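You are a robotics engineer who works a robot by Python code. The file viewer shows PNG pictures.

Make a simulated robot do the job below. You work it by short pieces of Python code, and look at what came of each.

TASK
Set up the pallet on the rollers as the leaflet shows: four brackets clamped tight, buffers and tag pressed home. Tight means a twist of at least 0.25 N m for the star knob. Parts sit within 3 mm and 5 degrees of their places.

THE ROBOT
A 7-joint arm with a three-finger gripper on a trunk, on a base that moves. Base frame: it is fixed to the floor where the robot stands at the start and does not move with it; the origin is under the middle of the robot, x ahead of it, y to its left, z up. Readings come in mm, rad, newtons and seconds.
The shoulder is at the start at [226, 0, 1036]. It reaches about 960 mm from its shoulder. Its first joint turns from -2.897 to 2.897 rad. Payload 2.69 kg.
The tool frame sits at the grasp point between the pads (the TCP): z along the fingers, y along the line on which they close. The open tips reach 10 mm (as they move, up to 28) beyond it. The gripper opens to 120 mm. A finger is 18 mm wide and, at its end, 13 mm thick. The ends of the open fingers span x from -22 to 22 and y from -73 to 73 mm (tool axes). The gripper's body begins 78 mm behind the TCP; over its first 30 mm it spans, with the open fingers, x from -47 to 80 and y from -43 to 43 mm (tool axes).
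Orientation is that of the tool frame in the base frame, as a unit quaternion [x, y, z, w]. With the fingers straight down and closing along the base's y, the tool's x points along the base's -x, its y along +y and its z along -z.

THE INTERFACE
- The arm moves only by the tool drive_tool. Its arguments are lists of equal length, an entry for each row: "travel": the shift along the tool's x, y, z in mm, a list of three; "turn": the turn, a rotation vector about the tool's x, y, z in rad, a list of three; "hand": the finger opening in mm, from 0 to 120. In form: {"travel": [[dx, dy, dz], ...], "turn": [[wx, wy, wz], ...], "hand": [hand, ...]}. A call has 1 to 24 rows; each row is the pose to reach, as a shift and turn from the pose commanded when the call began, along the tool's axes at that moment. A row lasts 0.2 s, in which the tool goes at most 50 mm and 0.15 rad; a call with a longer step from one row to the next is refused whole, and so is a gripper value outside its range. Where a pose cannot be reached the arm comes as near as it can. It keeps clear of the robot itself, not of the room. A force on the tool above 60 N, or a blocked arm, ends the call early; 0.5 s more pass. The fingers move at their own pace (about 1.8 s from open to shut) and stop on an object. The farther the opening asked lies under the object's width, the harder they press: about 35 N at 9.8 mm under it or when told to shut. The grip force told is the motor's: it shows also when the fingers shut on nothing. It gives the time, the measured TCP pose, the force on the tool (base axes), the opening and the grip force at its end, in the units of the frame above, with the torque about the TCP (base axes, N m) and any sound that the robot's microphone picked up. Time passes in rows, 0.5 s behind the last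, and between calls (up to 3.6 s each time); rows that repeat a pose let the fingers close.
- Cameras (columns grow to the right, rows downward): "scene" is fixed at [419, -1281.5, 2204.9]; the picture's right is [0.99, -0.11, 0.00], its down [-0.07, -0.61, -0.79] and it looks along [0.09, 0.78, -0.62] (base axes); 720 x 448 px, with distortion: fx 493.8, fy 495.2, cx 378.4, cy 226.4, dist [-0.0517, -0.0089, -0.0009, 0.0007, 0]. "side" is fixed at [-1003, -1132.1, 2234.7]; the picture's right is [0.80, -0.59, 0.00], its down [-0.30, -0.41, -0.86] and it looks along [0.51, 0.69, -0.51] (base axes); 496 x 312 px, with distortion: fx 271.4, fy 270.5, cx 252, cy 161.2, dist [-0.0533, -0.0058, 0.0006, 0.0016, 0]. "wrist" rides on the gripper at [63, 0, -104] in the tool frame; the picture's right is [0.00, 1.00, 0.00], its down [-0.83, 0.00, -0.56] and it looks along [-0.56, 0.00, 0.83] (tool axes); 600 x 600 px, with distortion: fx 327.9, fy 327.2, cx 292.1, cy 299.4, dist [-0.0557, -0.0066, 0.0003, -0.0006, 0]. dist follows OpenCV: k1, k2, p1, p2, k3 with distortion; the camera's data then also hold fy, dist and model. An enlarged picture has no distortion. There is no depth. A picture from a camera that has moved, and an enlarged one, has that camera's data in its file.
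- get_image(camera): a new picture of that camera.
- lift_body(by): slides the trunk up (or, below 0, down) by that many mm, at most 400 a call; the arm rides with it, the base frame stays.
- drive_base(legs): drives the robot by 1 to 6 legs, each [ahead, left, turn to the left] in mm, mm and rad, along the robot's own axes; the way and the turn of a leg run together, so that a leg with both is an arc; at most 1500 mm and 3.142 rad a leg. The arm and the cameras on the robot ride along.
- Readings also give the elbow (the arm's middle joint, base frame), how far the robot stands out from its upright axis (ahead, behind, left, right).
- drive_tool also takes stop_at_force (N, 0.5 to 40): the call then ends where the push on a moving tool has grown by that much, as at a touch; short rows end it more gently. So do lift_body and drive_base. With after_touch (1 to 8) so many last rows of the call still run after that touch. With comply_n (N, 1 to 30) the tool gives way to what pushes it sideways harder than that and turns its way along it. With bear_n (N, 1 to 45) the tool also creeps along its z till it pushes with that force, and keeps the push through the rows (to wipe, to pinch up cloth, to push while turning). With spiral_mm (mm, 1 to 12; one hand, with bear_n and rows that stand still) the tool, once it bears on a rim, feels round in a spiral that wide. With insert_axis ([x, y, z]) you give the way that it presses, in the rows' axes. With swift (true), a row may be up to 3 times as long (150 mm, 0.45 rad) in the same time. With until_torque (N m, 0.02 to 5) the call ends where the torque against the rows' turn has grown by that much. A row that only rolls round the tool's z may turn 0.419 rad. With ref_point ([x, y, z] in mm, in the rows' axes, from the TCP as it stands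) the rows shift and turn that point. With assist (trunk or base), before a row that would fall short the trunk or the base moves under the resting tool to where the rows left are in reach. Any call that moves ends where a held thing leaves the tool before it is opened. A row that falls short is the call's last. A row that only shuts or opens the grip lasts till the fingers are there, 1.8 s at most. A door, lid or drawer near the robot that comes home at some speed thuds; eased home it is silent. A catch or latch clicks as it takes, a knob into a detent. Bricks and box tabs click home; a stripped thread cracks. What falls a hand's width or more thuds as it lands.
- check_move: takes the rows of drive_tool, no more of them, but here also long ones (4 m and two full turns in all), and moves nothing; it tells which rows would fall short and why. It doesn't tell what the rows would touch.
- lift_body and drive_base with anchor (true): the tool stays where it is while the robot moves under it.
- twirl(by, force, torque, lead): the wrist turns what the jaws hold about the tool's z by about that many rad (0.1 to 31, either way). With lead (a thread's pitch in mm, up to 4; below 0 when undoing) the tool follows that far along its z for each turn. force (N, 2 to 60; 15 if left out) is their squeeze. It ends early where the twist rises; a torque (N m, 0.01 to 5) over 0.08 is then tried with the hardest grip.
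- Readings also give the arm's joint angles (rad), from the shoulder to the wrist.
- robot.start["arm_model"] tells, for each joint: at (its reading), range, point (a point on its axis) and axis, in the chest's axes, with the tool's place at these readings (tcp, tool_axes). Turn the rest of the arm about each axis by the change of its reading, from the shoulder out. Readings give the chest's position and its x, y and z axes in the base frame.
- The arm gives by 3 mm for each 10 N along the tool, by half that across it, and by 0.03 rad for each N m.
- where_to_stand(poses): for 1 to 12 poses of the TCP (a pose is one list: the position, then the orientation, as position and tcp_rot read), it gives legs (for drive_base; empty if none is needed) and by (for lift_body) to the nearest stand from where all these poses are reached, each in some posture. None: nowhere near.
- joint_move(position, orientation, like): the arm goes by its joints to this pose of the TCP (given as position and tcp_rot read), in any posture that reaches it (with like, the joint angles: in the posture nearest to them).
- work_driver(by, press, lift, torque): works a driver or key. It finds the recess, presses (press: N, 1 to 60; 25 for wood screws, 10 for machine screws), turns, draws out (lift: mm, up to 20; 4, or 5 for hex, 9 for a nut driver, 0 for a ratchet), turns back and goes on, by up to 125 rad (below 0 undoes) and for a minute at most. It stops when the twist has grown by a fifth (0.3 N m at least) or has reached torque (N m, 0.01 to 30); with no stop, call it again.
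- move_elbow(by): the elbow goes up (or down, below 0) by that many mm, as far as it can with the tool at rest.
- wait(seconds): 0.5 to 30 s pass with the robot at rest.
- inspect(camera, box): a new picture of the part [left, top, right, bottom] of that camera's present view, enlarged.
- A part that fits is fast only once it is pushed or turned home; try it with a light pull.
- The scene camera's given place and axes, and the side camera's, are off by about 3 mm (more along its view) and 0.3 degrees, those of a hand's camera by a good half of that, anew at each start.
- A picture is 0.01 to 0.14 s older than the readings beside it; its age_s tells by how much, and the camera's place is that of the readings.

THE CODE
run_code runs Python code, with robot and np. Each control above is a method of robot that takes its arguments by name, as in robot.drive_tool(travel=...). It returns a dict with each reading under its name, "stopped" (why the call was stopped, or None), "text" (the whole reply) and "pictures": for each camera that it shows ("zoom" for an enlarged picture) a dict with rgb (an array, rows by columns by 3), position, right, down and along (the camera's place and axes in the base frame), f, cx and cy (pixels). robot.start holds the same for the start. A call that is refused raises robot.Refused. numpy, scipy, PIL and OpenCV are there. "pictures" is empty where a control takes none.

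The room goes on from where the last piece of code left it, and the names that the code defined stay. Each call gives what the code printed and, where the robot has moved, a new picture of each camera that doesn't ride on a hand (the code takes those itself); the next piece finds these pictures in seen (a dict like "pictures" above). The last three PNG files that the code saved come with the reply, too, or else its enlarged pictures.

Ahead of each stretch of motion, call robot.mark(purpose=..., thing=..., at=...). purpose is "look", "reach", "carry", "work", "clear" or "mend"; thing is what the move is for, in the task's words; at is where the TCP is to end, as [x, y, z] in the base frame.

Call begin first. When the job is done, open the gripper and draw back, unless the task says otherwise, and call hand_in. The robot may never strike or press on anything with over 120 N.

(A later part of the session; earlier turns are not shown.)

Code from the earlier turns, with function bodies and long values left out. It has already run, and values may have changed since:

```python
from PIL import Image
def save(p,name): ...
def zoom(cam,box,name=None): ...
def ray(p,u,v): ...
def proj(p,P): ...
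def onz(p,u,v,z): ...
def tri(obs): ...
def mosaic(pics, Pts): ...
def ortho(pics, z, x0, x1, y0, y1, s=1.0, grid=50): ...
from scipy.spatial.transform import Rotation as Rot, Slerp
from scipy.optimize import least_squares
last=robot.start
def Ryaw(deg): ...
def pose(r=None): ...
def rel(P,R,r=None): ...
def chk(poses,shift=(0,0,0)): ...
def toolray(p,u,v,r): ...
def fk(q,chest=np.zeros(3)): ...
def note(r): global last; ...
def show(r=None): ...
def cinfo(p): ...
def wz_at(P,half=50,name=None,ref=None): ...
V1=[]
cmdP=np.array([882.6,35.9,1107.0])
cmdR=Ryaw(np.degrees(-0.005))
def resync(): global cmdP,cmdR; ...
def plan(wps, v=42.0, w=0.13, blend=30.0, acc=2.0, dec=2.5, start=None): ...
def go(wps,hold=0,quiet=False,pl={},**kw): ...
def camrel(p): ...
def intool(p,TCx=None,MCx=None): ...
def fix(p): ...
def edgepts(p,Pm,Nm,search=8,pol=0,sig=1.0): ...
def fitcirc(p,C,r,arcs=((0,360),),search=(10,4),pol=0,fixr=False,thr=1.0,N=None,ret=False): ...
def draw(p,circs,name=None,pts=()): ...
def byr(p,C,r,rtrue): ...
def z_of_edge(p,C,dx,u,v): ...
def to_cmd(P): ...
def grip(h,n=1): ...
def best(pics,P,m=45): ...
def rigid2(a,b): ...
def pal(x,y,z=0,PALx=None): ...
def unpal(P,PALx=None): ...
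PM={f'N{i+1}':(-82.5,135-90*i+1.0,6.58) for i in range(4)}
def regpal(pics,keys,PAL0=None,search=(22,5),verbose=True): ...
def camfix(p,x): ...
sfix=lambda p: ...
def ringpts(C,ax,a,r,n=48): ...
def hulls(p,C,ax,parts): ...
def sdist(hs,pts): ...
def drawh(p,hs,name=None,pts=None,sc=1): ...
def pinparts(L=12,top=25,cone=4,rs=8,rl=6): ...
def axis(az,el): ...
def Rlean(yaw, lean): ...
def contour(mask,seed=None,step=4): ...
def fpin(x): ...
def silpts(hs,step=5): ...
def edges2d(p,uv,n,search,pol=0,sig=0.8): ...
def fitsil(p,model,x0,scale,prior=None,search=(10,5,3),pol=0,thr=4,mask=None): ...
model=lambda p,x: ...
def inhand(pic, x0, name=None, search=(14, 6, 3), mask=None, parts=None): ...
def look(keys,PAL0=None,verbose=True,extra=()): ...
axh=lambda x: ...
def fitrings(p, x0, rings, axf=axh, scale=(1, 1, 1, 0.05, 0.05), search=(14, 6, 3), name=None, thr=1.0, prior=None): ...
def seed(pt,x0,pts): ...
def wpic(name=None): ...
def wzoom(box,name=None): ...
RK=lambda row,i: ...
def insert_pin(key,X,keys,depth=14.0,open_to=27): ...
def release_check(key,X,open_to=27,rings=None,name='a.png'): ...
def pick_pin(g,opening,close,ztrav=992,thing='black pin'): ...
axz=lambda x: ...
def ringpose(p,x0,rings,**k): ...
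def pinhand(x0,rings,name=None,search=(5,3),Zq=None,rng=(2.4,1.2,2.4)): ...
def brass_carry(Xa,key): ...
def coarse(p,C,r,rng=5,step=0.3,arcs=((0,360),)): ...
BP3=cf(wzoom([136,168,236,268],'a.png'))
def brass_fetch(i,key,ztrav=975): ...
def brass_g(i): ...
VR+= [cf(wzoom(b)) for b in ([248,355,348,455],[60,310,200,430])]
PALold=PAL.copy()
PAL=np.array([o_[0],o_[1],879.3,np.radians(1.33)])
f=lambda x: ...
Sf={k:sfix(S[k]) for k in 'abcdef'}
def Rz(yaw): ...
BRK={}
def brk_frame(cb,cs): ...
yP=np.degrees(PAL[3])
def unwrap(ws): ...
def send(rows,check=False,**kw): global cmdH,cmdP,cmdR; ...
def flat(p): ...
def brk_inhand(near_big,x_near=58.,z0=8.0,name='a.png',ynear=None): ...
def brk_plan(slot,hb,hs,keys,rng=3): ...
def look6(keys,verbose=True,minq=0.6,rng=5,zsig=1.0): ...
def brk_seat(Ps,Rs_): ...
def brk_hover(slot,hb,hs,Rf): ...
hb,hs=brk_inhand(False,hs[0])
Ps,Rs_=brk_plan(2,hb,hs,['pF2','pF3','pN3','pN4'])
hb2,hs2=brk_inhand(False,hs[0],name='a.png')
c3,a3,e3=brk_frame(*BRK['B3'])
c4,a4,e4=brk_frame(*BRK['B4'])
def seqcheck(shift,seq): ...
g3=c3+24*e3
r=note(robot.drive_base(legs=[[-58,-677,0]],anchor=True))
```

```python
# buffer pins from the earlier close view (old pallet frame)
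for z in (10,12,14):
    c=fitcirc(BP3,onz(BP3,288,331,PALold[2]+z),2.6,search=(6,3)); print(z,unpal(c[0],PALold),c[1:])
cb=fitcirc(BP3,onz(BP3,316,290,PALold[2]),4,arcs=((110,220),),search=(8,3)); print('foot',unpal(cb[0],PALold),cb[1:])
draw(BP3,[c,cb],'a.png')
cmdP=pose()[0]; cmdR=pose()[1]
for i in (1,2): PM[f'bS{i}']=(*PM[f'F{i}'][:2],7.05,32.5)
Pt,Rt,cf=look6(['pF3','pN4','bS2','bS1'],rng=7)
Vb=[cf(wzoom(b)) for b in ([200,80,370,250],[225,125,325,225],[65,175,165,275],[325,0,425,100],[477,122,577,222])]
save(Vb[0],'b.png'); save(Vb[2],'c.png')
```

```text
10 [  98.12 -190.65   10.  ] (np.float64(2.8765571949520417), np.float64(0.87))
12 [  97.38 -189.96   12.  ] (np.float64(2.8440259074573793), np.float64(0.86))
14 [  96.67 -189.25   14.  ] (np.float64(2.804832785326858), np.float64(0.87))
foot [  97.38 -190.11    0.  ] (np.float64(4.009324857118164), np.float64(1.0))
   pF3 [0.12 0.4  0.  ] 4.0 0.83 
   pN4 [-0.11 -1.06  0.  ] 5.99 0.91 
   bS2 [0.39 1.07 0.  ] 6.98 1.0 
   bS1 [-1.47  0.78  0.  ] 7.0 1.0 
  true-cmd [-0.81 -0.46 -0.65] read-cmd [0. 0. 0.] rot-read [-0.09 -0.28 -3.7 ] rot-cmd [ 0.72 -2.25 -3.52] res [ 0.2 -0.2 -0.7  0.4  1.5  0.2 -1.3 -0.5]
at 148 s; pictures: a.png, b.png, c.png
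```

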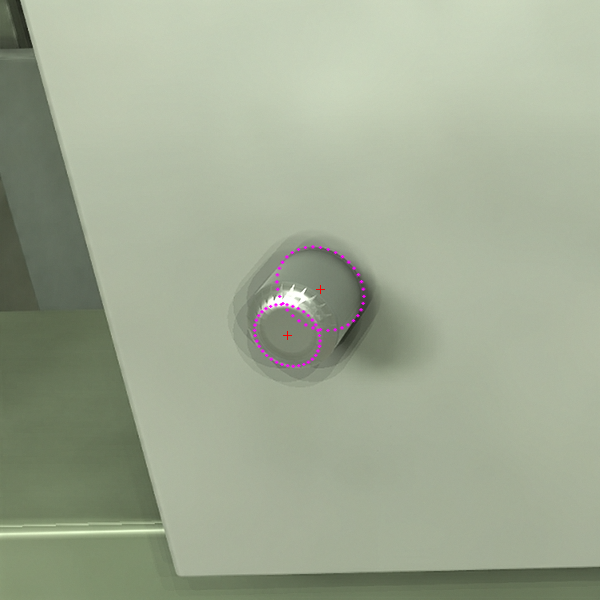

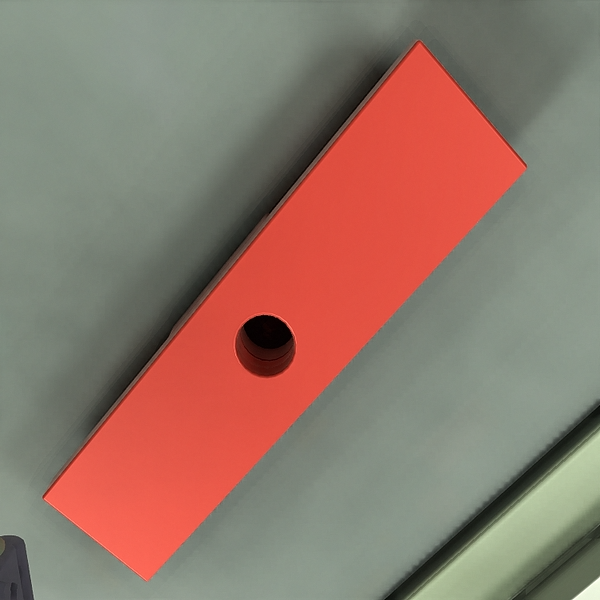

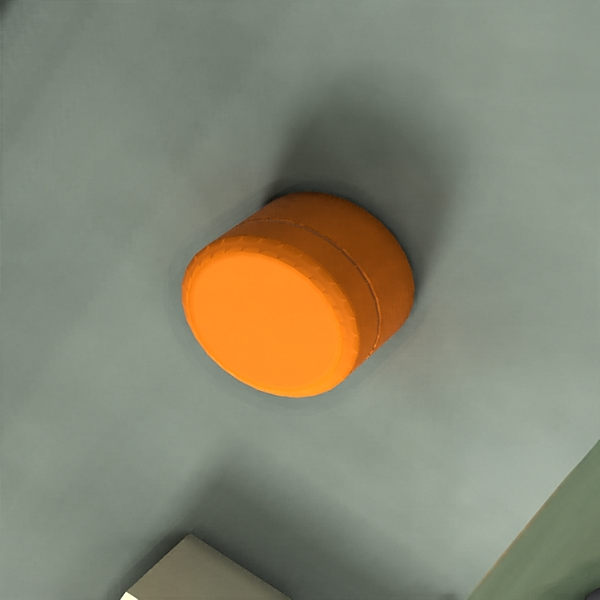

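```python
cmdP=Pt.copy(); cmdR=Rot.from_rotvec([0,0,-0.002])*Rz(135.8); print((pose()[1]*cmdR.inv()).as_rotvec()*1000, (Rt*cmdR.inv()).as_rotvec()*1000)
PM['bF']=(97.4,-190.0,2.9,12.0)
p=Vb[3]; c=fitcirc(p,coarse(p,BRK['B3'][0]+[0,0,0.8],12.9,4,arcs=((90,270),)),12.9,arcs=((80,260),),search=(6,3)); print(c,BRK['B3'][0]); draw(p,[c],'a.png')
```

```text
[-3.34  4.46  2.78] [-2.62  2.21 -0.74]
(array([1130.7 , -167.21,  881.8 ]), np.float64(12.728208507279922), np.float64(0.84)) [1131.48 -166.03  881.  ]
at 148 s; pictures: a.png
```

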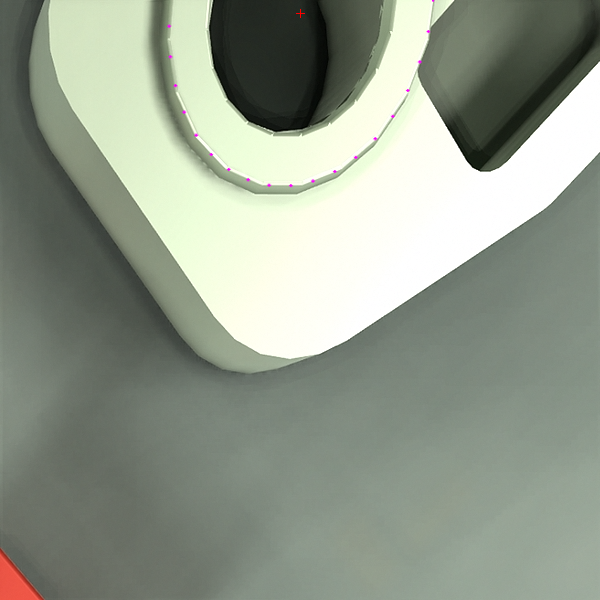

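```python
g3=c3+25*e3+[-0.3,-0.8,0]; g3[2]=890.5
robot.mark(purpose='reach',thing='bracket',at=g3.tolist())
wps=[(g3+[0,0,75],Rz(a3+180),74),(g3,Rz(a3+180),74)]
rows=plan(wps,blend=[40],dec=3.5,w=0.14); rows+=[rows[-1],(g3,Rz(a3+180),48)]
print(len(rows),send(rows,check=True))
r=send(rows); show(); print(r.get('mean force'),r['elbow'])
hb,hs=brk_inhand(False,60,name='a.png'); Wq=wpic('b.png')
VB4=[fix(wzoom(b)) for b in ([0,20,130,150],[0,120,130,250])]
assert 55<last['width']<57 and not last['stopped']
Rf=Rz(yP+180); Pseat=brk_hover(4,hb,hs,Rf); Ph=Pseat+[0,0,34]; print(Pseat)
wps=[(np.r_[cmdP[:2],975],None,None),(np.r_[Ph[:2]+[6,-14],992],Rf,None),(Ph,Rf,None)]
pl=dict(v=36,w=0.12,blend=[40,25],acc=3,dec=3)
rows=plan(wps,**pl); print(len(rows),send(rows[:24],check=True))
```

```text
12 every row is in reach
t 150.9 pos [1130.2 -271.9  893.2] ypr [90.81  0.08  0.08] F [-0.9, -0.3, -0.4] T [-0.07, -0.08, 0.04] w 55.9 ff 28.3 stop None q [-0.857, 1.724, 1.463, 1.749, 1.398, 1.653, 0.654]
[-0.08, -0.14, -0.05] [882.1, -11.9, 1091.4]
  near [59.54 -0.14  9.83] r 7.03 1.0 far [-105.46   -1.86    9.83] r 9.02 0.92
[ 915.   -135.26  922.13]
20 every row is in reach
at 151 s; pictures: scene, side, a.png, b.png
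```

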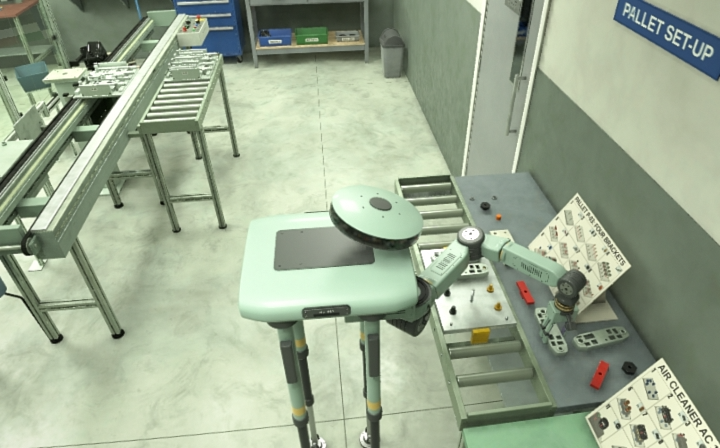

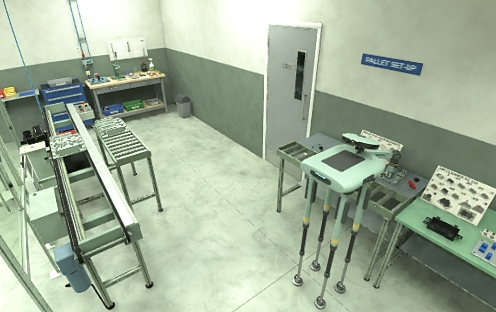

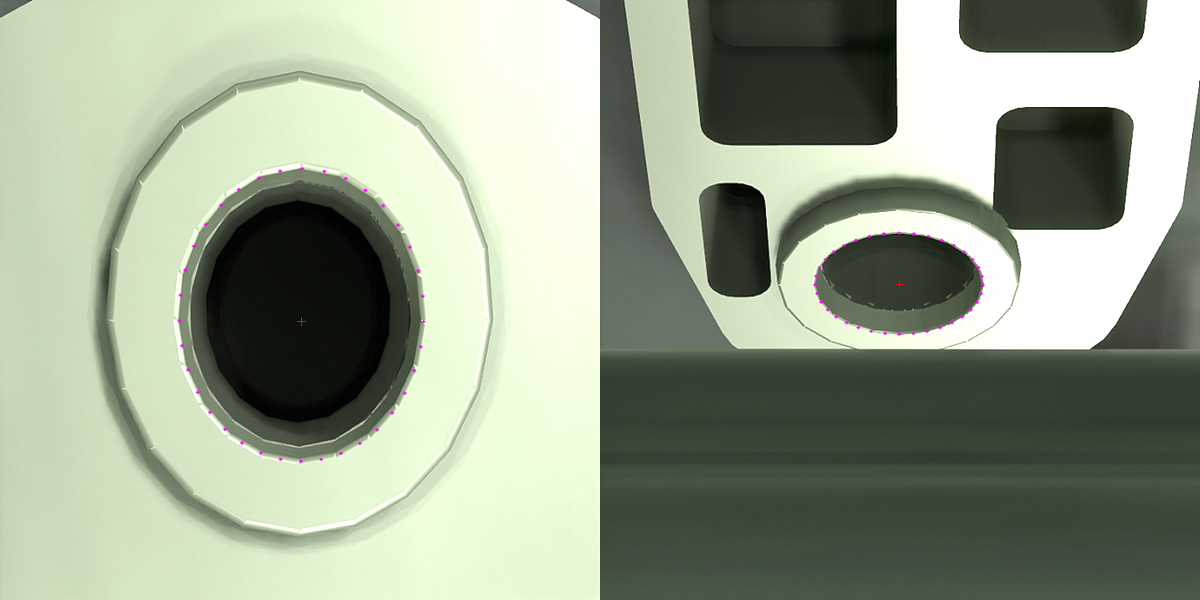

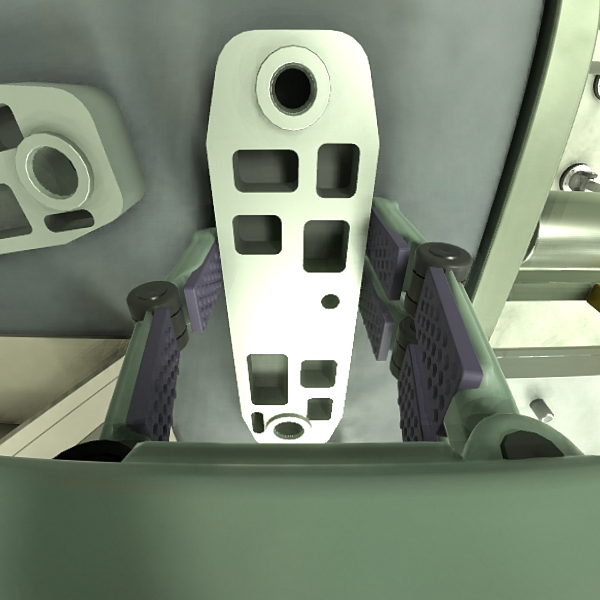

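```python
robot.mark(purpose='carry',thing='bracket',at=Pseat.tolist())
go(wps,pl=pl,hold=1); print(last['elbow'])
Wq=wpic('b.png'); hb,hs=brk_inhand(False,hs[0],z0=hs[2])
Ps,Rs_=brk_plan(4,hb,hs,['pF4','pF3','pN3','bF'],rng=4)
SZ=zoom('scene',[410,245,530,345],'c.png')
```

```text
t 155.2 pos [ 914.4 -135.3  957. ] ypr [-178.51    0.34   -0.  ] F [-0.3, -0.5, -3.9] T [0.0, -0.1, -0.02] w 55.9 ff 27.4 stop None q [-1.648, 1.869, 1.183, 2.311, 1.087, 1.642, -0.761]
   meas-cmd [-0.6  -0.04  0.87] [-3.07  5.99  2.79] rows 21
    ["joints allow a turn about the tool's z of: [3.84, -0.524]"]
[628.5, 81.5, 1150.4]
  near [59.51 -0.3   9.94] r 7.04 1.0 far [-105.49   -2.02    9.94] r 8.89 0.99
   pF4 [ 0.23 -0.11  0.  ] 3.97 1.0 
   pF3 [-0.35  0.39  0.  ] 3.97 1.0 
   pN3 [-3.44 -2.86  0.  ] 5.76 0.47 skip
   bF [0.21 0.5  0.  ] 2.79 0.94 
  true-cmd [-0.09  0.    0.02] read-cmd [-0.6  -0.04  0.87] rot-read [-0.46 -0.07 -2.53] rot-cmd [-2.88  3.77  0.73] res [-1.2  0.7  0.5 -0.8  0.9  0.1]
  big [  0.25   0.15 -34.31] small [  0.26  -0.24 -33.69] dth -0.1386503295963245 pitch -0.215815337762778 dP [  0.12  -0.1  -33.91]
at 155 s; pictures: scene, side, b.png, a.png, c.png
```

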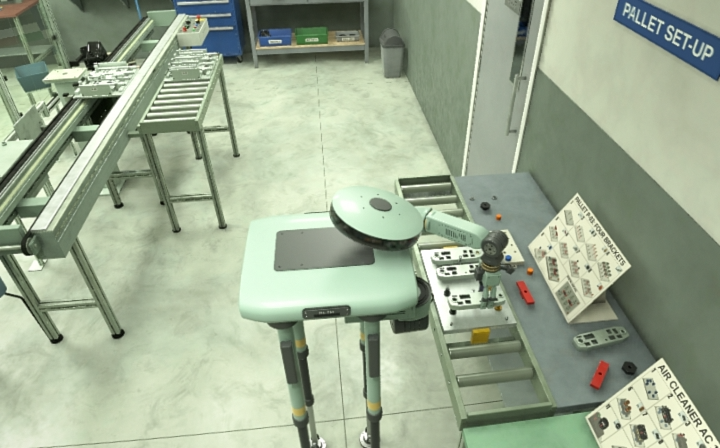

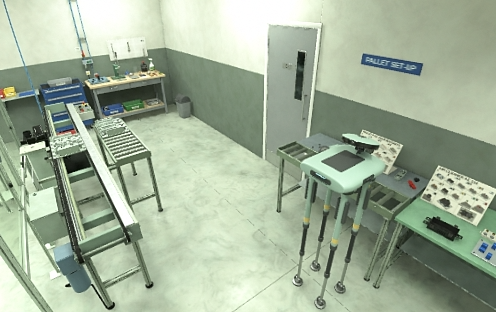

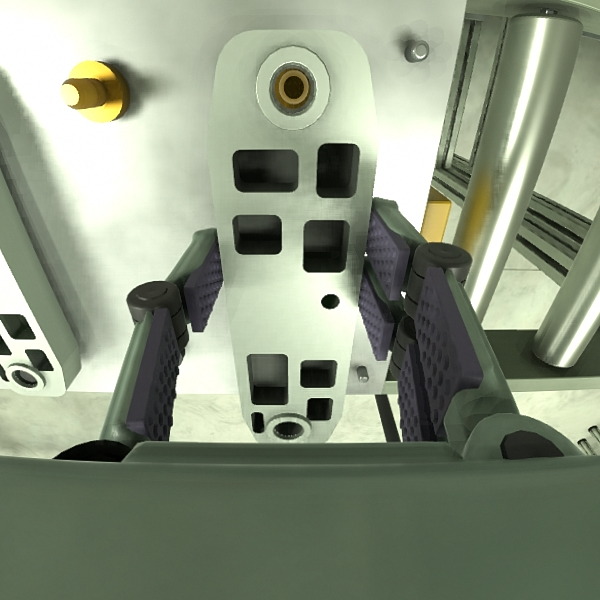

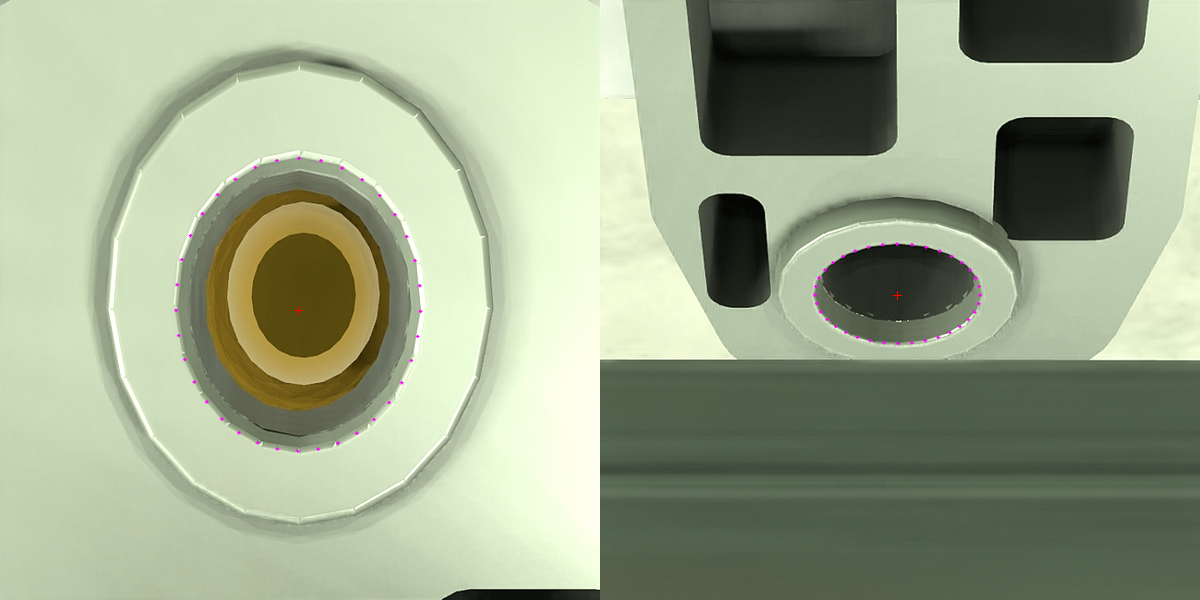

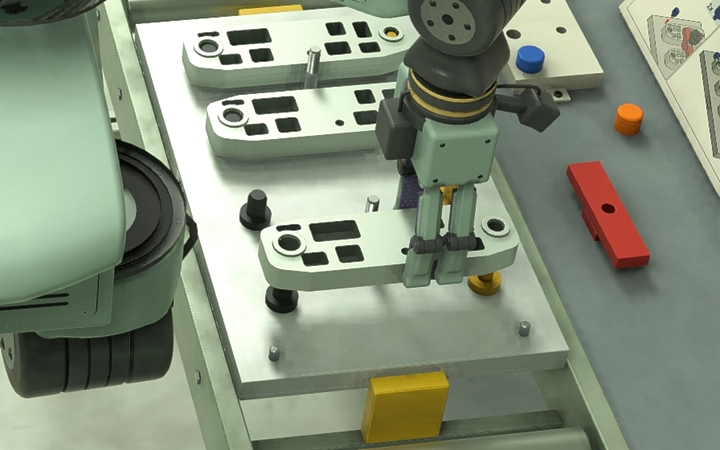

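```python
# where the small round hole lies relative to the bores (for the next grip, in which the narrow bore is out of view)
f=flat(wzoom([280,251,380,351])); Wf=flat(wpic()); zt=-(hs[2]+2.6)
c=fitcirc(f,coarse(f,onz(Wf,330,301,zt),3.95,1.5),3.95,search=(5,3)); hh=c[0]*[-1,1,-1]
ex=(hs-hb)/np.linalg.norm(hs-hb); ey=np.cross([0,0,1.],ex); SH=np.array([(hh-hb)@ex,(hh-hb)@ey]); print('small hole',c[1:],SH)
r=brk_seat(Ps,Rs_)
assert abs(pose()[0][2]-Ps[2])<3
robot.mark(purpose='clear',thing='bracket',at=(cmdP+[0,0,60]).tolist())
grip(68)
hb2,hs2=brk_inhand(False,hs[0],z0=hs[2],name='a.png')
print('boss height over pallet',(cmdP+cmdR.apply(hb2))[2]-PAL[2])
p=VB4[1]; c=fitcirc(VB4[1],coarse(VB4[1],BRK['B4'][0]+[0,0,-0.5],8.95,4),8.95,search=(6,3)); print(c,BRK['B4'][0])
g4=c4-37*e4; g4[2]=889.5
wps=[(np.r_[cmdP[:2],988],None,None),(g4+[0,0,85],Rz(a4+180),74),(g4,Rz(a4+180),74)]
rows=plan(wps,blend=[35,45],dec=3.5,w=0.14); rows+=[rows[-1],(g4,Rz(a4+180),48)]
print(g4,len(rows),send(rows[:24],check=True))
```

```text
small hole (np.float64(3.9480521806889417), np.float64(1.0)) [88.19 17.03]
t 157.2 pos [ 916.  -135.8  922.4] ypr [-178.62    0.23   -0.  ] F [-0.6, -0.1, -3.9] T [0.01, -0.13, 0.0] w 55.9 ff 27.7 stop None q [-1.644, 1.838, 1.265, 2.354, 1.168, 1.59, -0.777]
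  above seat 0.18198750425881371 None
t 158.0 pos [ 916.  -135.9  922.4] ypr [-178.62    0.23   -0.  ] F [-0.1, 0.1, -0.5] T [0.01, 0.01, 0.02] w 67.5 ff 0.1 stop None q [-1.642, 1.838, 1.265, 2.354, 1.168, 1.59, -0.777]
  near [59.74 -0.3  10.35] r 6.94 1.0 far [-105.26   -2.15   10.35] r 8.89 0.99
boss height over pallet 30.969086781796932
(array([1212.47, -308.3 ,  880.5 ]), np.float64(8.889816614630984), np.float64(0.94)) [1212.88 -307.58  881.  ]
[1256.48 -303.44  889.5 ] 17 every row is in reach
at 158 s; pictures: scene, side, a.png
```

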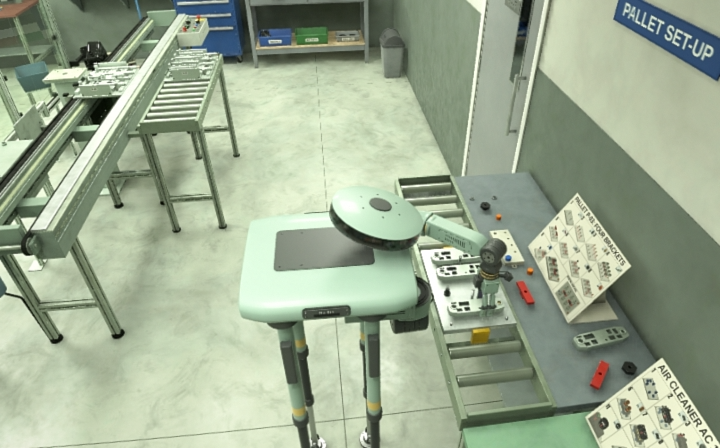

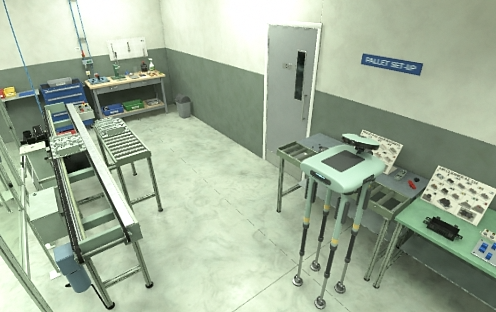

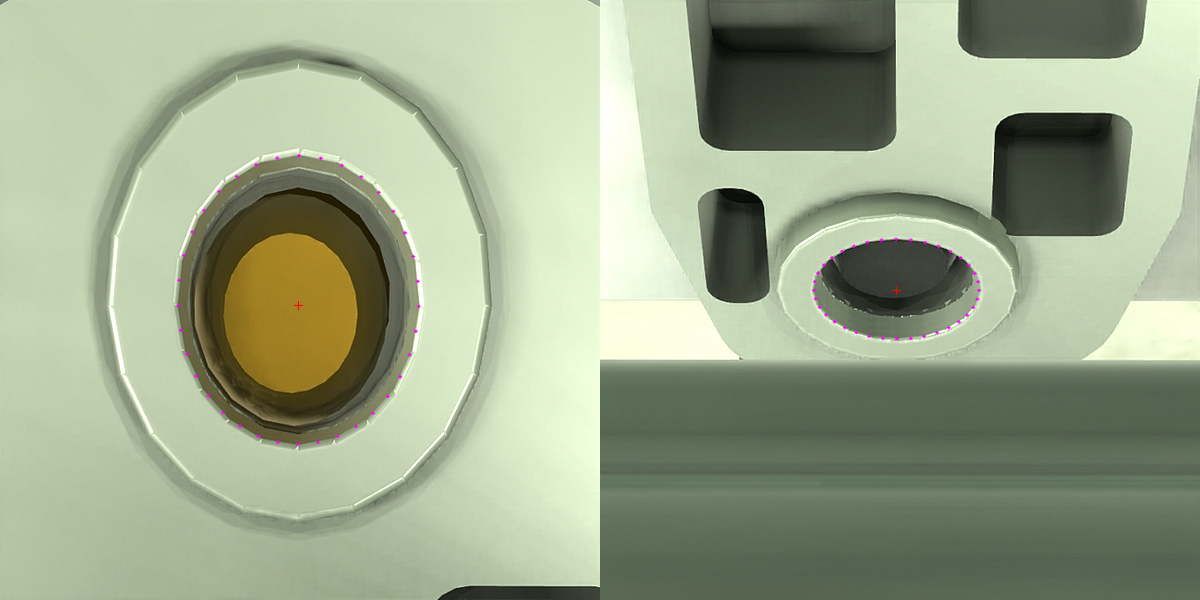

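```python
robot.mark(purpose='reach',thing='bracket',at=g4.tolist())
r=send(rows); show(); print(r.get('mean force'),r['elbow'])
Wq=wpic('b.png')
def brk_inhand4(xb=-44.,z0=9.,name='a.png'):
    Wf=flat(wpic()); out=[]; ims=[]
    for P,r_ in ((np.array([-xb,-2.0,-z0]),8.95),(np.array([-xb-SH[0],-1.1+SH[1],-z0-2.6]),3.95)):
        u,v=proj(Wf,P); f=flat(wzoom([u-50,max(v-50,0),u+50,max(v-50,0)+100]))
        c=fitcirc(f,coarse(f,P,r_,4),r_,search=(6,3)); out.append((f,c,proj(f,c[0]))); ims.append(draw(f,[c]))
    if name: Image.fromarray(np.hstack(ims)).save(name)
    def pts(x):
        e=np.array([np.cos(x[3]),np.sin(x[3]),0]); l=np.cross([0,0,1.],e); return x[:3],x[:3]+SH[0]*e+SH[1]*l+[0,0,2.6],x[:3]+165*e
    F=np.array([-1,1,-1.])
    s=least_squares(lambda x:np.r_[proj(out[0][0],pts(x)[0]*F)-out[0][2],proj(out[1][0],pts(x)[1]*F)-out[1][2]],[xb,-2,z0,0.01])
    b,_,sm=pts(s.x); print('  big',b,'small',sm,out[0][1][1:],out[1][1][1:]); return b,sm
hb,hs=brk_inhand4()
Rf=Rz(yP+180); Pseat=brk_hover(3,hb,hs,Rf); Ph=Pseat+[0,0,34]; print(Pseat)
wps=[(np.r_[cmdP[:2],975],None,None),((1100,-260,992),None,None),(np.r_[Ph[:2]+[8,0],994],Rf,None),(Ph,Rf,None)]
pl=dict(v=38,w=0.12,blend=[40,90,25],acc=3,dec=3)
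rows=plan(wps,**pl); print(len(rows),send(rows[:24],check=True))
Vbar2=[fix(wzoom(b)) for b in ([450,20,600,170],[480,100,600,250])]
```

```text
t 162.3 pos [1257.5 -303.1  891.1] ypr [-171.98    0.     -0.  ] F [0.1, -1.9, 1.2] T [-0.02, -0.04, -0.05] w 55.9 ff 28.2 stop None q [-0.508, 1.798, 1.653, 1.154, 1.33, 1.588, -0.773]
[0.07, -0.59, 0.28] [947.9, -116.4, 1115.5]
  big [-45.84  -2.3    8.85] small [119.15  -0.05   8.85] (np.float64(8.987743064583809), np.float64(0.99)) (np.float64(3.9578295356793114), np.float64(1.0))
[853.31 -46.83 921.14]
19 every row is in reach
at 162 s; pictures: scene, side, b.png, a.png
```

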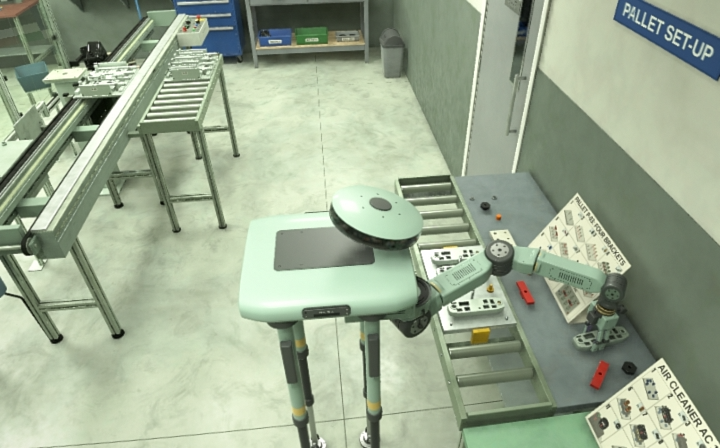

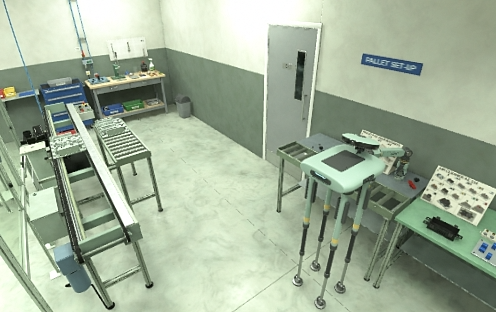

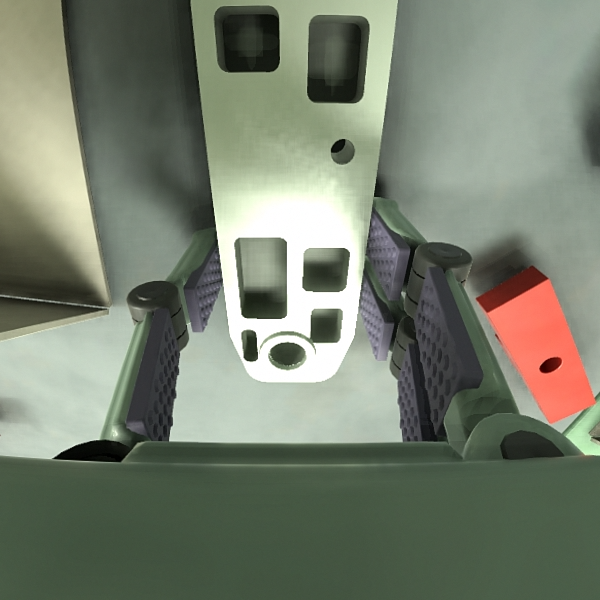

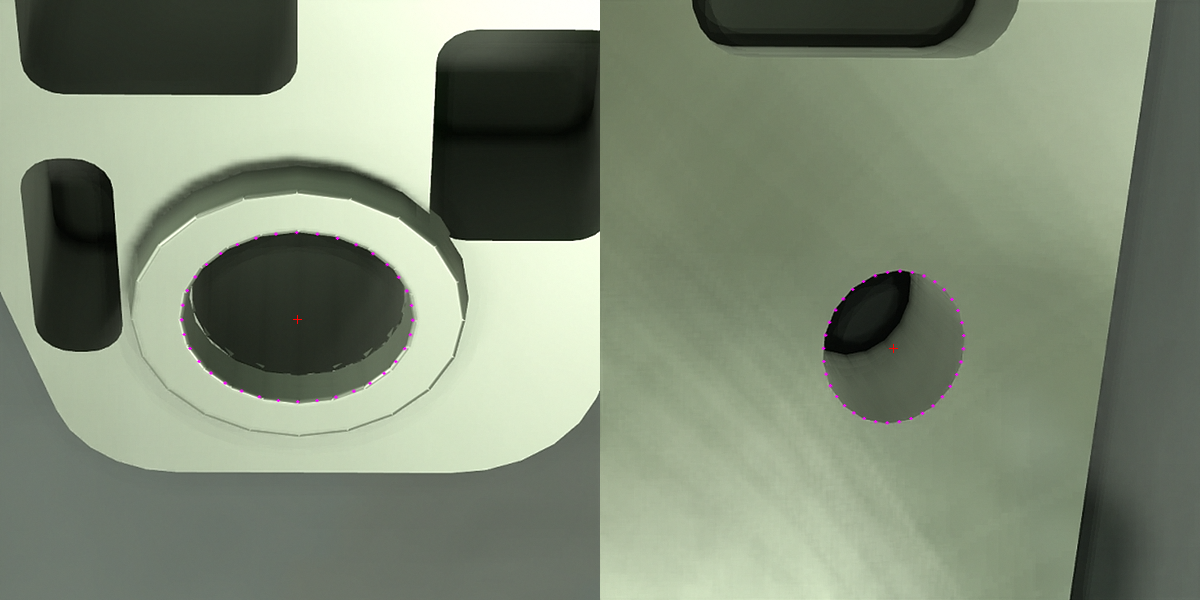

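```python
Vbar2=fix(wzoom([440,260,600,420]))
for i in (1,2,3,4): PM[f'bB{i}']=(*PM[f'N{i}'][:2],9.05,32.5)
PM['S1']=(-2.1,89.0,4.07,61.2); PM['S2']=(-2.1,-91.0,4.07,61.2)
robot.mark(purpose='carry',thing='bracket',at=Pseat.tolist())
go(wps,pl=pl,hold=1); print(last['elbow'])
Wq=wpic('b.png'); hb,hs=brk_inhand4(hb[0],hb[2])
Ps,Rs_=brk_plan(3,hb,hs,['bB2','bB4','bB1','S1','S2','pN2','pN4'],rng=4)
SZ=zoom('scene',[410,245,530,345],'c.png')
```

```text
t 166.4 pos [851.9 -46.8 955. ] ypr [-178.63    0.46    0.11] F [-0.1, 0.5, -4.5] T [0.04, 0.13, 0.03] w 55.9 ff 27.3 stop None q [-1.958, 1.778, 1.15, 2.328, 1.126, 1.726, -0.468]
   meas-cmd [-1.41  0.03 -0.14] [-1.09  8.02  0.8 ] rows 20
    ["joints allow a turn about the tool's z of: [3.491, -0.698]"]
[518.7, 76.4, 1122.7]
  big [-45.83  -2.31   8.84] small [119.16  -0.08   8.84] (np.float64(8.937508204165772), np.float64(0.99)) (np.float64(3.9546459477887557), np.float64(1.0))
   bB2 [1.82 0.55 0.  ] 8.98 0.71 
   bB4 [ 3.28 -1.83  0.  ] 8.94 0.44 skip
   S2 [1.02 0.36 0.  ] 3.95 1.0 
   pN2 [2.72 3.45 0.  ] 5.8 0.53 
   pN4 [-2.27 -1.44  0.  ] 5.85 0.34 skip
  true-cmd [-1.59 -1.03 -0.79] read-cmd [-1.41  0.03 -0.14] rot-read [0.23 0.78 8.87] rot-cmd [-0.24  7.84 10.91] res [-4.1 -0.3 -0.2 -0.3  5.3  2.1]
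  big [  1.85   1.41 -33.57] small [  1.89  -0.16 -32.28] dth -0.5455395055386636 pitch -0.44771123495047 dP [  1.58   0.97 -33.21]
at 166 s; pictures: scene, side, b.png, a.png, c.png
```

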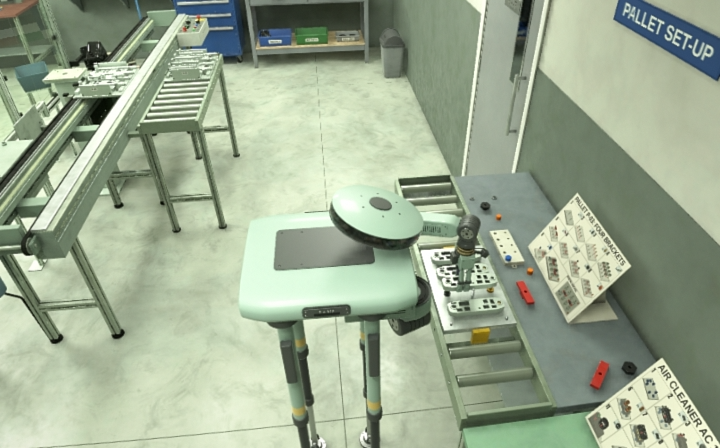

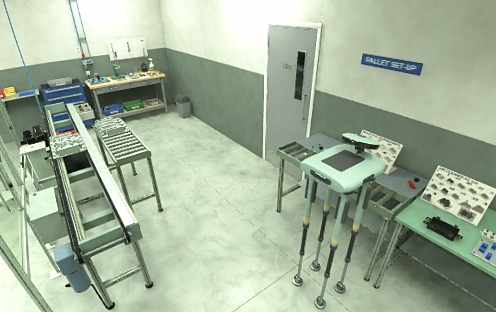

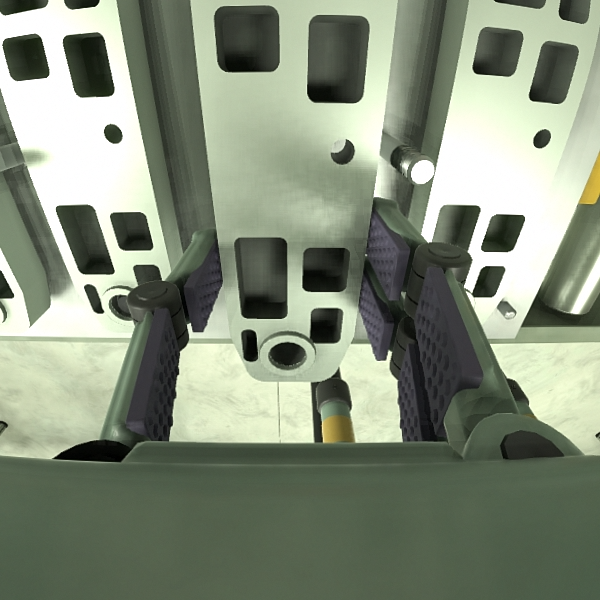

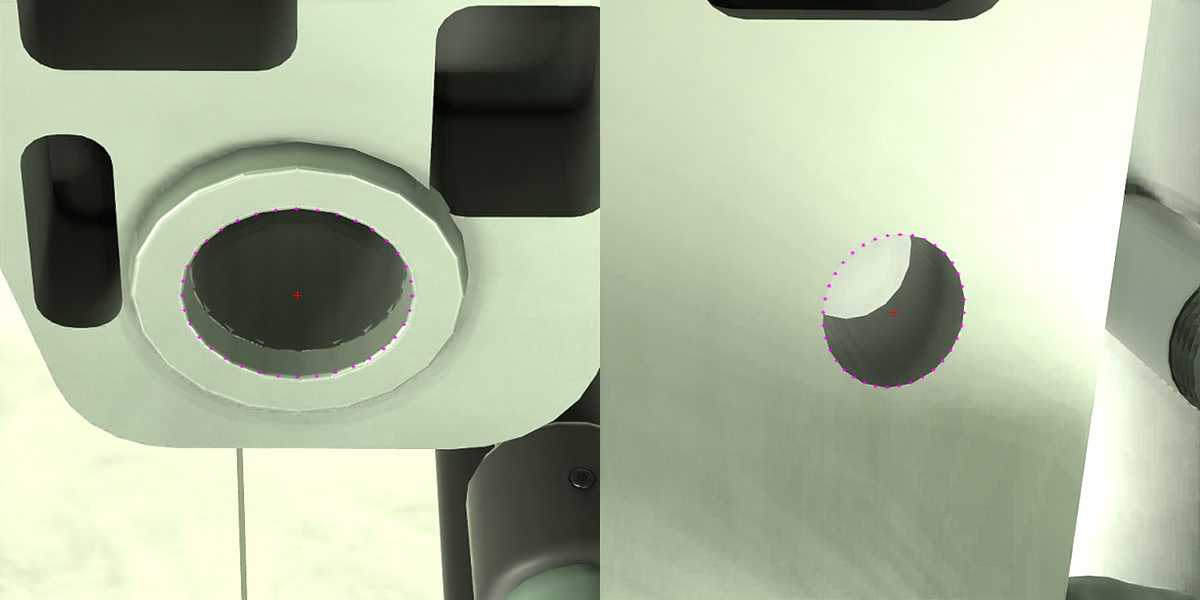

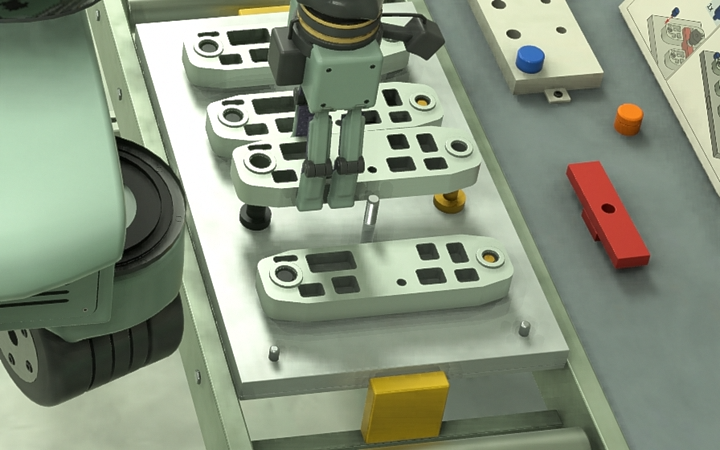

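```python
for i in (1,2,3,4): PM[f'bH{i}']=(PM[f'N{i}'][0]+87.98,PM[f'N{i}'][1]-18.1,4.03,29.9)
Ps,Rs_=brk_plan(3,hb,hs,['bH2','bH4','S2'],rng=3)
```

```text
bH2 [1.64 0.88 0.  ] 3.94 1.0 
   bH4 [ 2.31 -0.15  0.  ] 3.94 1.0 
   S2 [1.02 0.36 0.  ] 3.95 1.0 
  true-cmd [-1.28 -0.79 -1.04] read-cmd [-1.41  0.03 -0.14] rot-read [ 1.58  1.77 -0.82] rot-cmd [1.15 8.83 1.22] res [-0.9  1.9 -1.5  3.7  0.5 -1.2]
  big [  1.57   0.68 -33.38] small [  1.59   0.7  -31.93] dth 0.009330113007288397 pitch -0.5034464641933503 dP [  1.28   0.68 -32.97]
at 166 s; pictures: 460_zoom.png, 461_zoom.png, 462_zoom.png
```

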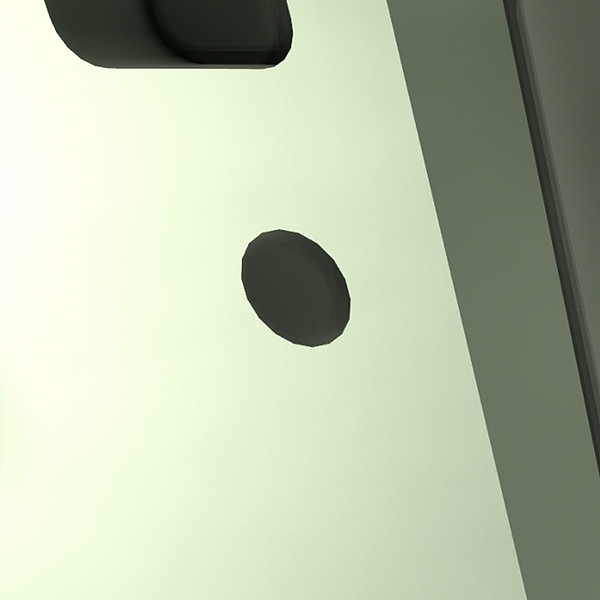

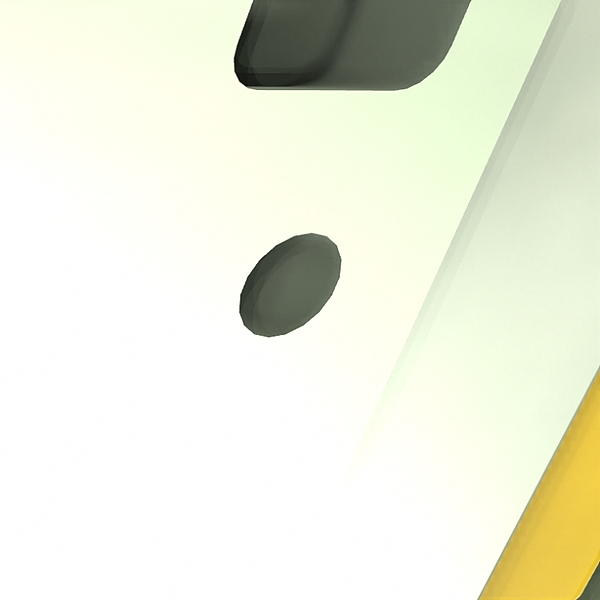

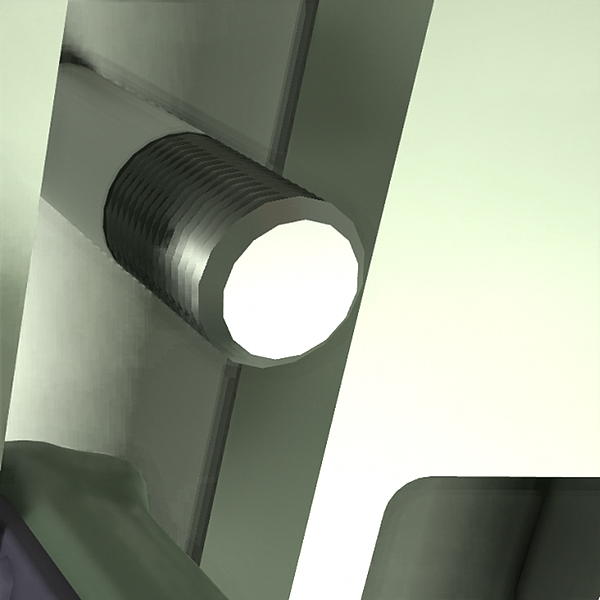

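```python
r=brk_seat(Ps,Rs_)
assert abs(pose()[0][2]-Ps[2])<3
robot.mark(purpose='clear',thing='bracket',at=(cmdP+[0,0,60]).tolist())
grip(66)
hb2,hs2=brk_inhand4(hb[0],hb[2],name='a.png')
print('boss height over pallet',(cmdP+cmdR.apply(hb2))[2]-PAL[2])
SZ=zoom('scene',[410,245,530,345],'c.png')
# clamp bar shape
p=Vb[0]
V1bar=[q for q in [fix(x) for x in V1] if 100<proj(q,np.array([1095,-60,875.]))[0]<500 and 100<proj(q,np.array([1095,-60,875.]))[1]<500]
for z in (874,876,878,880):
    c=fitcirc(p,onz(p,265.5,345.5,z),5.6,search=(6,3)); C=[onz(p,*uv,z) for uv in [(419,40),(527,167),(148,581),(43,497)]]
    q=VR[-1]; c2=fitcirc(q,coarse(q,c[0],5.6,5),5.6,search=(6,3))
    print(z,c,[round(np.linalg.norm(C[i]-C[i-1]),1) for i in range(4)],c2)
save(VR[-1],'b.png')
```

```text
t 168.4 pos [852.8 -46.  922.7] ypr [-178.62   -0.11    0.  ] F [-1.5, -0.5, -3.7] T [-0.01, 0.17, 0.02] w 55.9 ff 28.0 stop None q [-1.963, 1.737, 1.23, 2.368, 1.211, 1.679, -0.475]
  above seat 0.528051406935333 None
t 169.0 pos [852.9 -46.  922.8] ypr [-178.62   -0.11    0.  ] F [0.4, -0.6, 0.0] T [0.03, -0.01, 0.01] w 65.4 ff 0.0 stop None q [-1.962, 1.737, 1.232, 2.368, 1.211, 1.679, -0.475]
  big [-46.    -2.07  10.3 ] small [118.99  -0.24  10.3 ] (np.float64(8.83284433897625), np.float64(0.99)) (np.float64(3.8994885971307984), np.float64(1.0))
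boss height over pallet 30.969867985784163
874 (array([1101.66,  -62.38,  874.  ]), np.float64(5.8960049887932975), np.float64(1.0)) [np.float64(111.5), np.float64(28.2), np.float64(111.6), np.float64(28.3)] (array([1108.56,  -63.22,  874.  ]), np.float64(5.665939419728992), np.float64(0.96))
876 (array([1101.93,  -62.77,  876.  ]), np.float64(5.843803235948091), np.float64(1.0)) [np.float64(110.5), np.float64(27.9), np.float64(110.6), np.float64(28.1)] (array([1106.62,  -61.77,  876.  ]), np.float64(5.725595195449081), np.float64(1.0))
878 (array([1102.2 ,  -63.17,  878.  ]), np.float64(5.7922551865182665), np.float64(1.0)) [np.float64(109.5), np.float64(27.7), np.float64(109.6), np.float64(27.8)] (array([1104.53,  -60.52,  878.  ]), np.float64(5.671004907003697), np.float64(0.99))
880 (array([1102.47,  -63.57,  880.  ]), np.float64(5.740896354533868), np.float64(1.0)) [np.float64(108.6), np.float64(27.5), np.float64(108.6), np.float64(27.6)] (array([1102.43,  -59.25,  880.  ]), np.float64(5.602255226546888), np.float64(0.99))
at 169 s; pictures: scene, side, a.png, c.png, b.png
```

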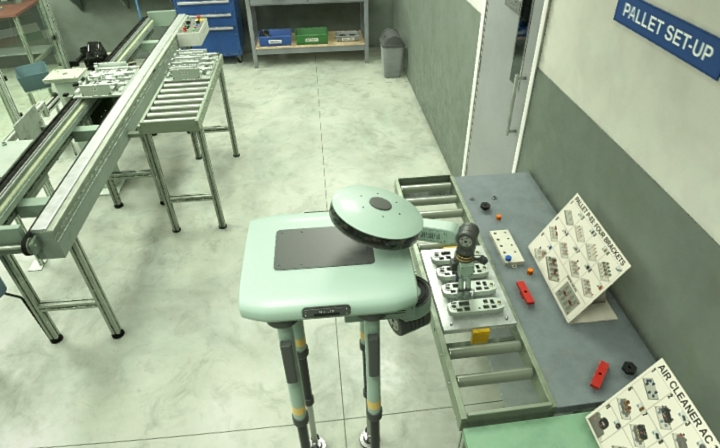

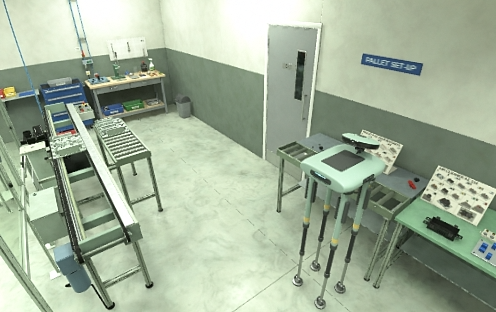

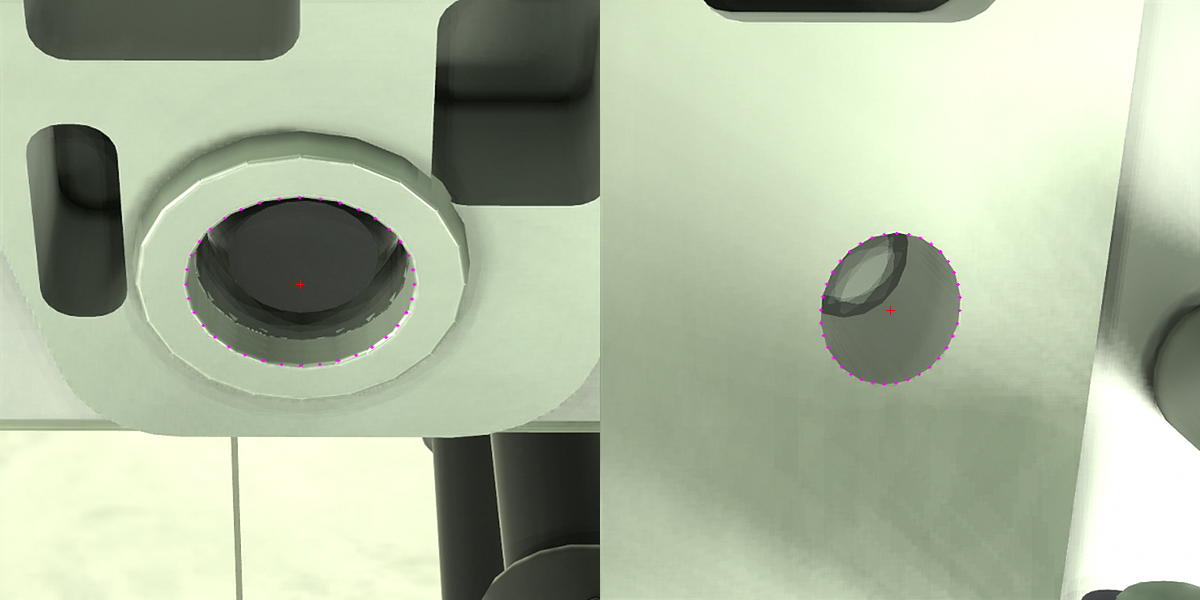

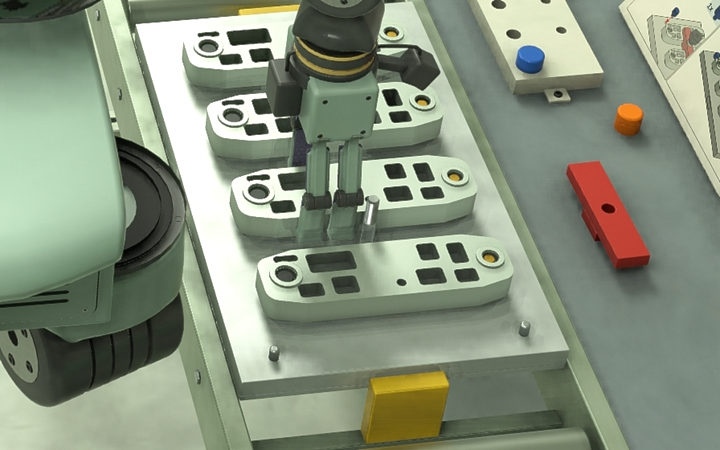

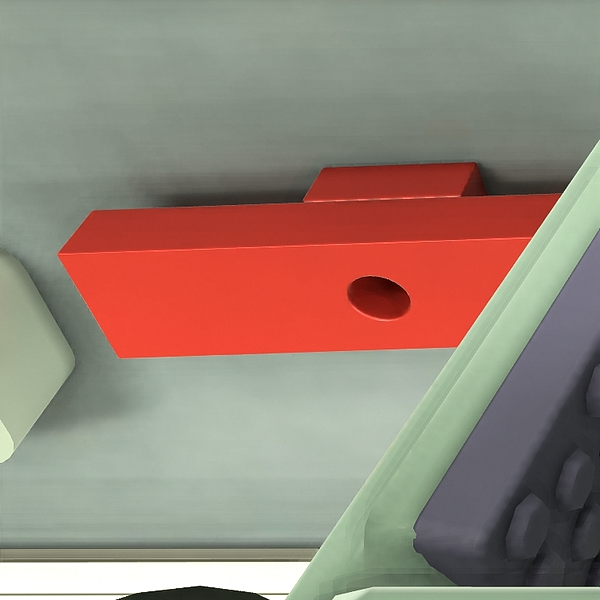

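```python
p=Vb[0]; C=np.array([onz(p,*uv,877.2) for uv in [(419,40),(527,167),(148,581),(43,497)]]); d=C[2]+C[3]-C[0]-C[1]; ab1=np.degrees(np.arctan2(d[1],d[0])); cb1=C.mean(0); print(cb1,ab1)
q=VR[-1]; A=onz(q,60,254,877.2); o=q['position']
def z_below(q,A,uv):
    d=ray(q,*uv); t=(A[0]-q['position'][0])/d[0]; return q['position']+t*d
print(A,z_below(q,A,(93,210)));A2=onz(q,305,247,877.2); print(z_below(q,A2,(304,202)),z_below(q,A2,(323,167)),z_below(q,A2-[0.8,0,0],(476,162)))
q=Vbar2; c=fitcirc(q,coarse(q,[1222,-439,876.2],5.8,5),5.8,search=(6,3)); print(c); draw(q,[c],'a.png')
C2=np.array([onz(Sf['c'],*uv,877.2) for uv in [(331,149),(380,172),(321,308),(267,287)]]); d=C2[0]+C2[1]-C2[2]-C2[3]; ab2=np.degrees(np.arctan2(d[1],d[0])); print(C2.mean(0),ab2)
```

```text
[1102.09  -63.29  877.2 ] 92.73414163337728
[1094.17 -116.47  877.2 ] [1094.17 -116.94  865.47]
[1092.37  -76.43  865.16] [1092.37  -76.95  855.08] [1091.57  -46.97  854.48]
(array([1218.18, -443.93,  876.2 ]), np.float64(5.880189234950451), np.float64(0.89))
[1222.4  -439.38  877.2 ] 47.392124263253
at 169 s; pictures: a.png
```

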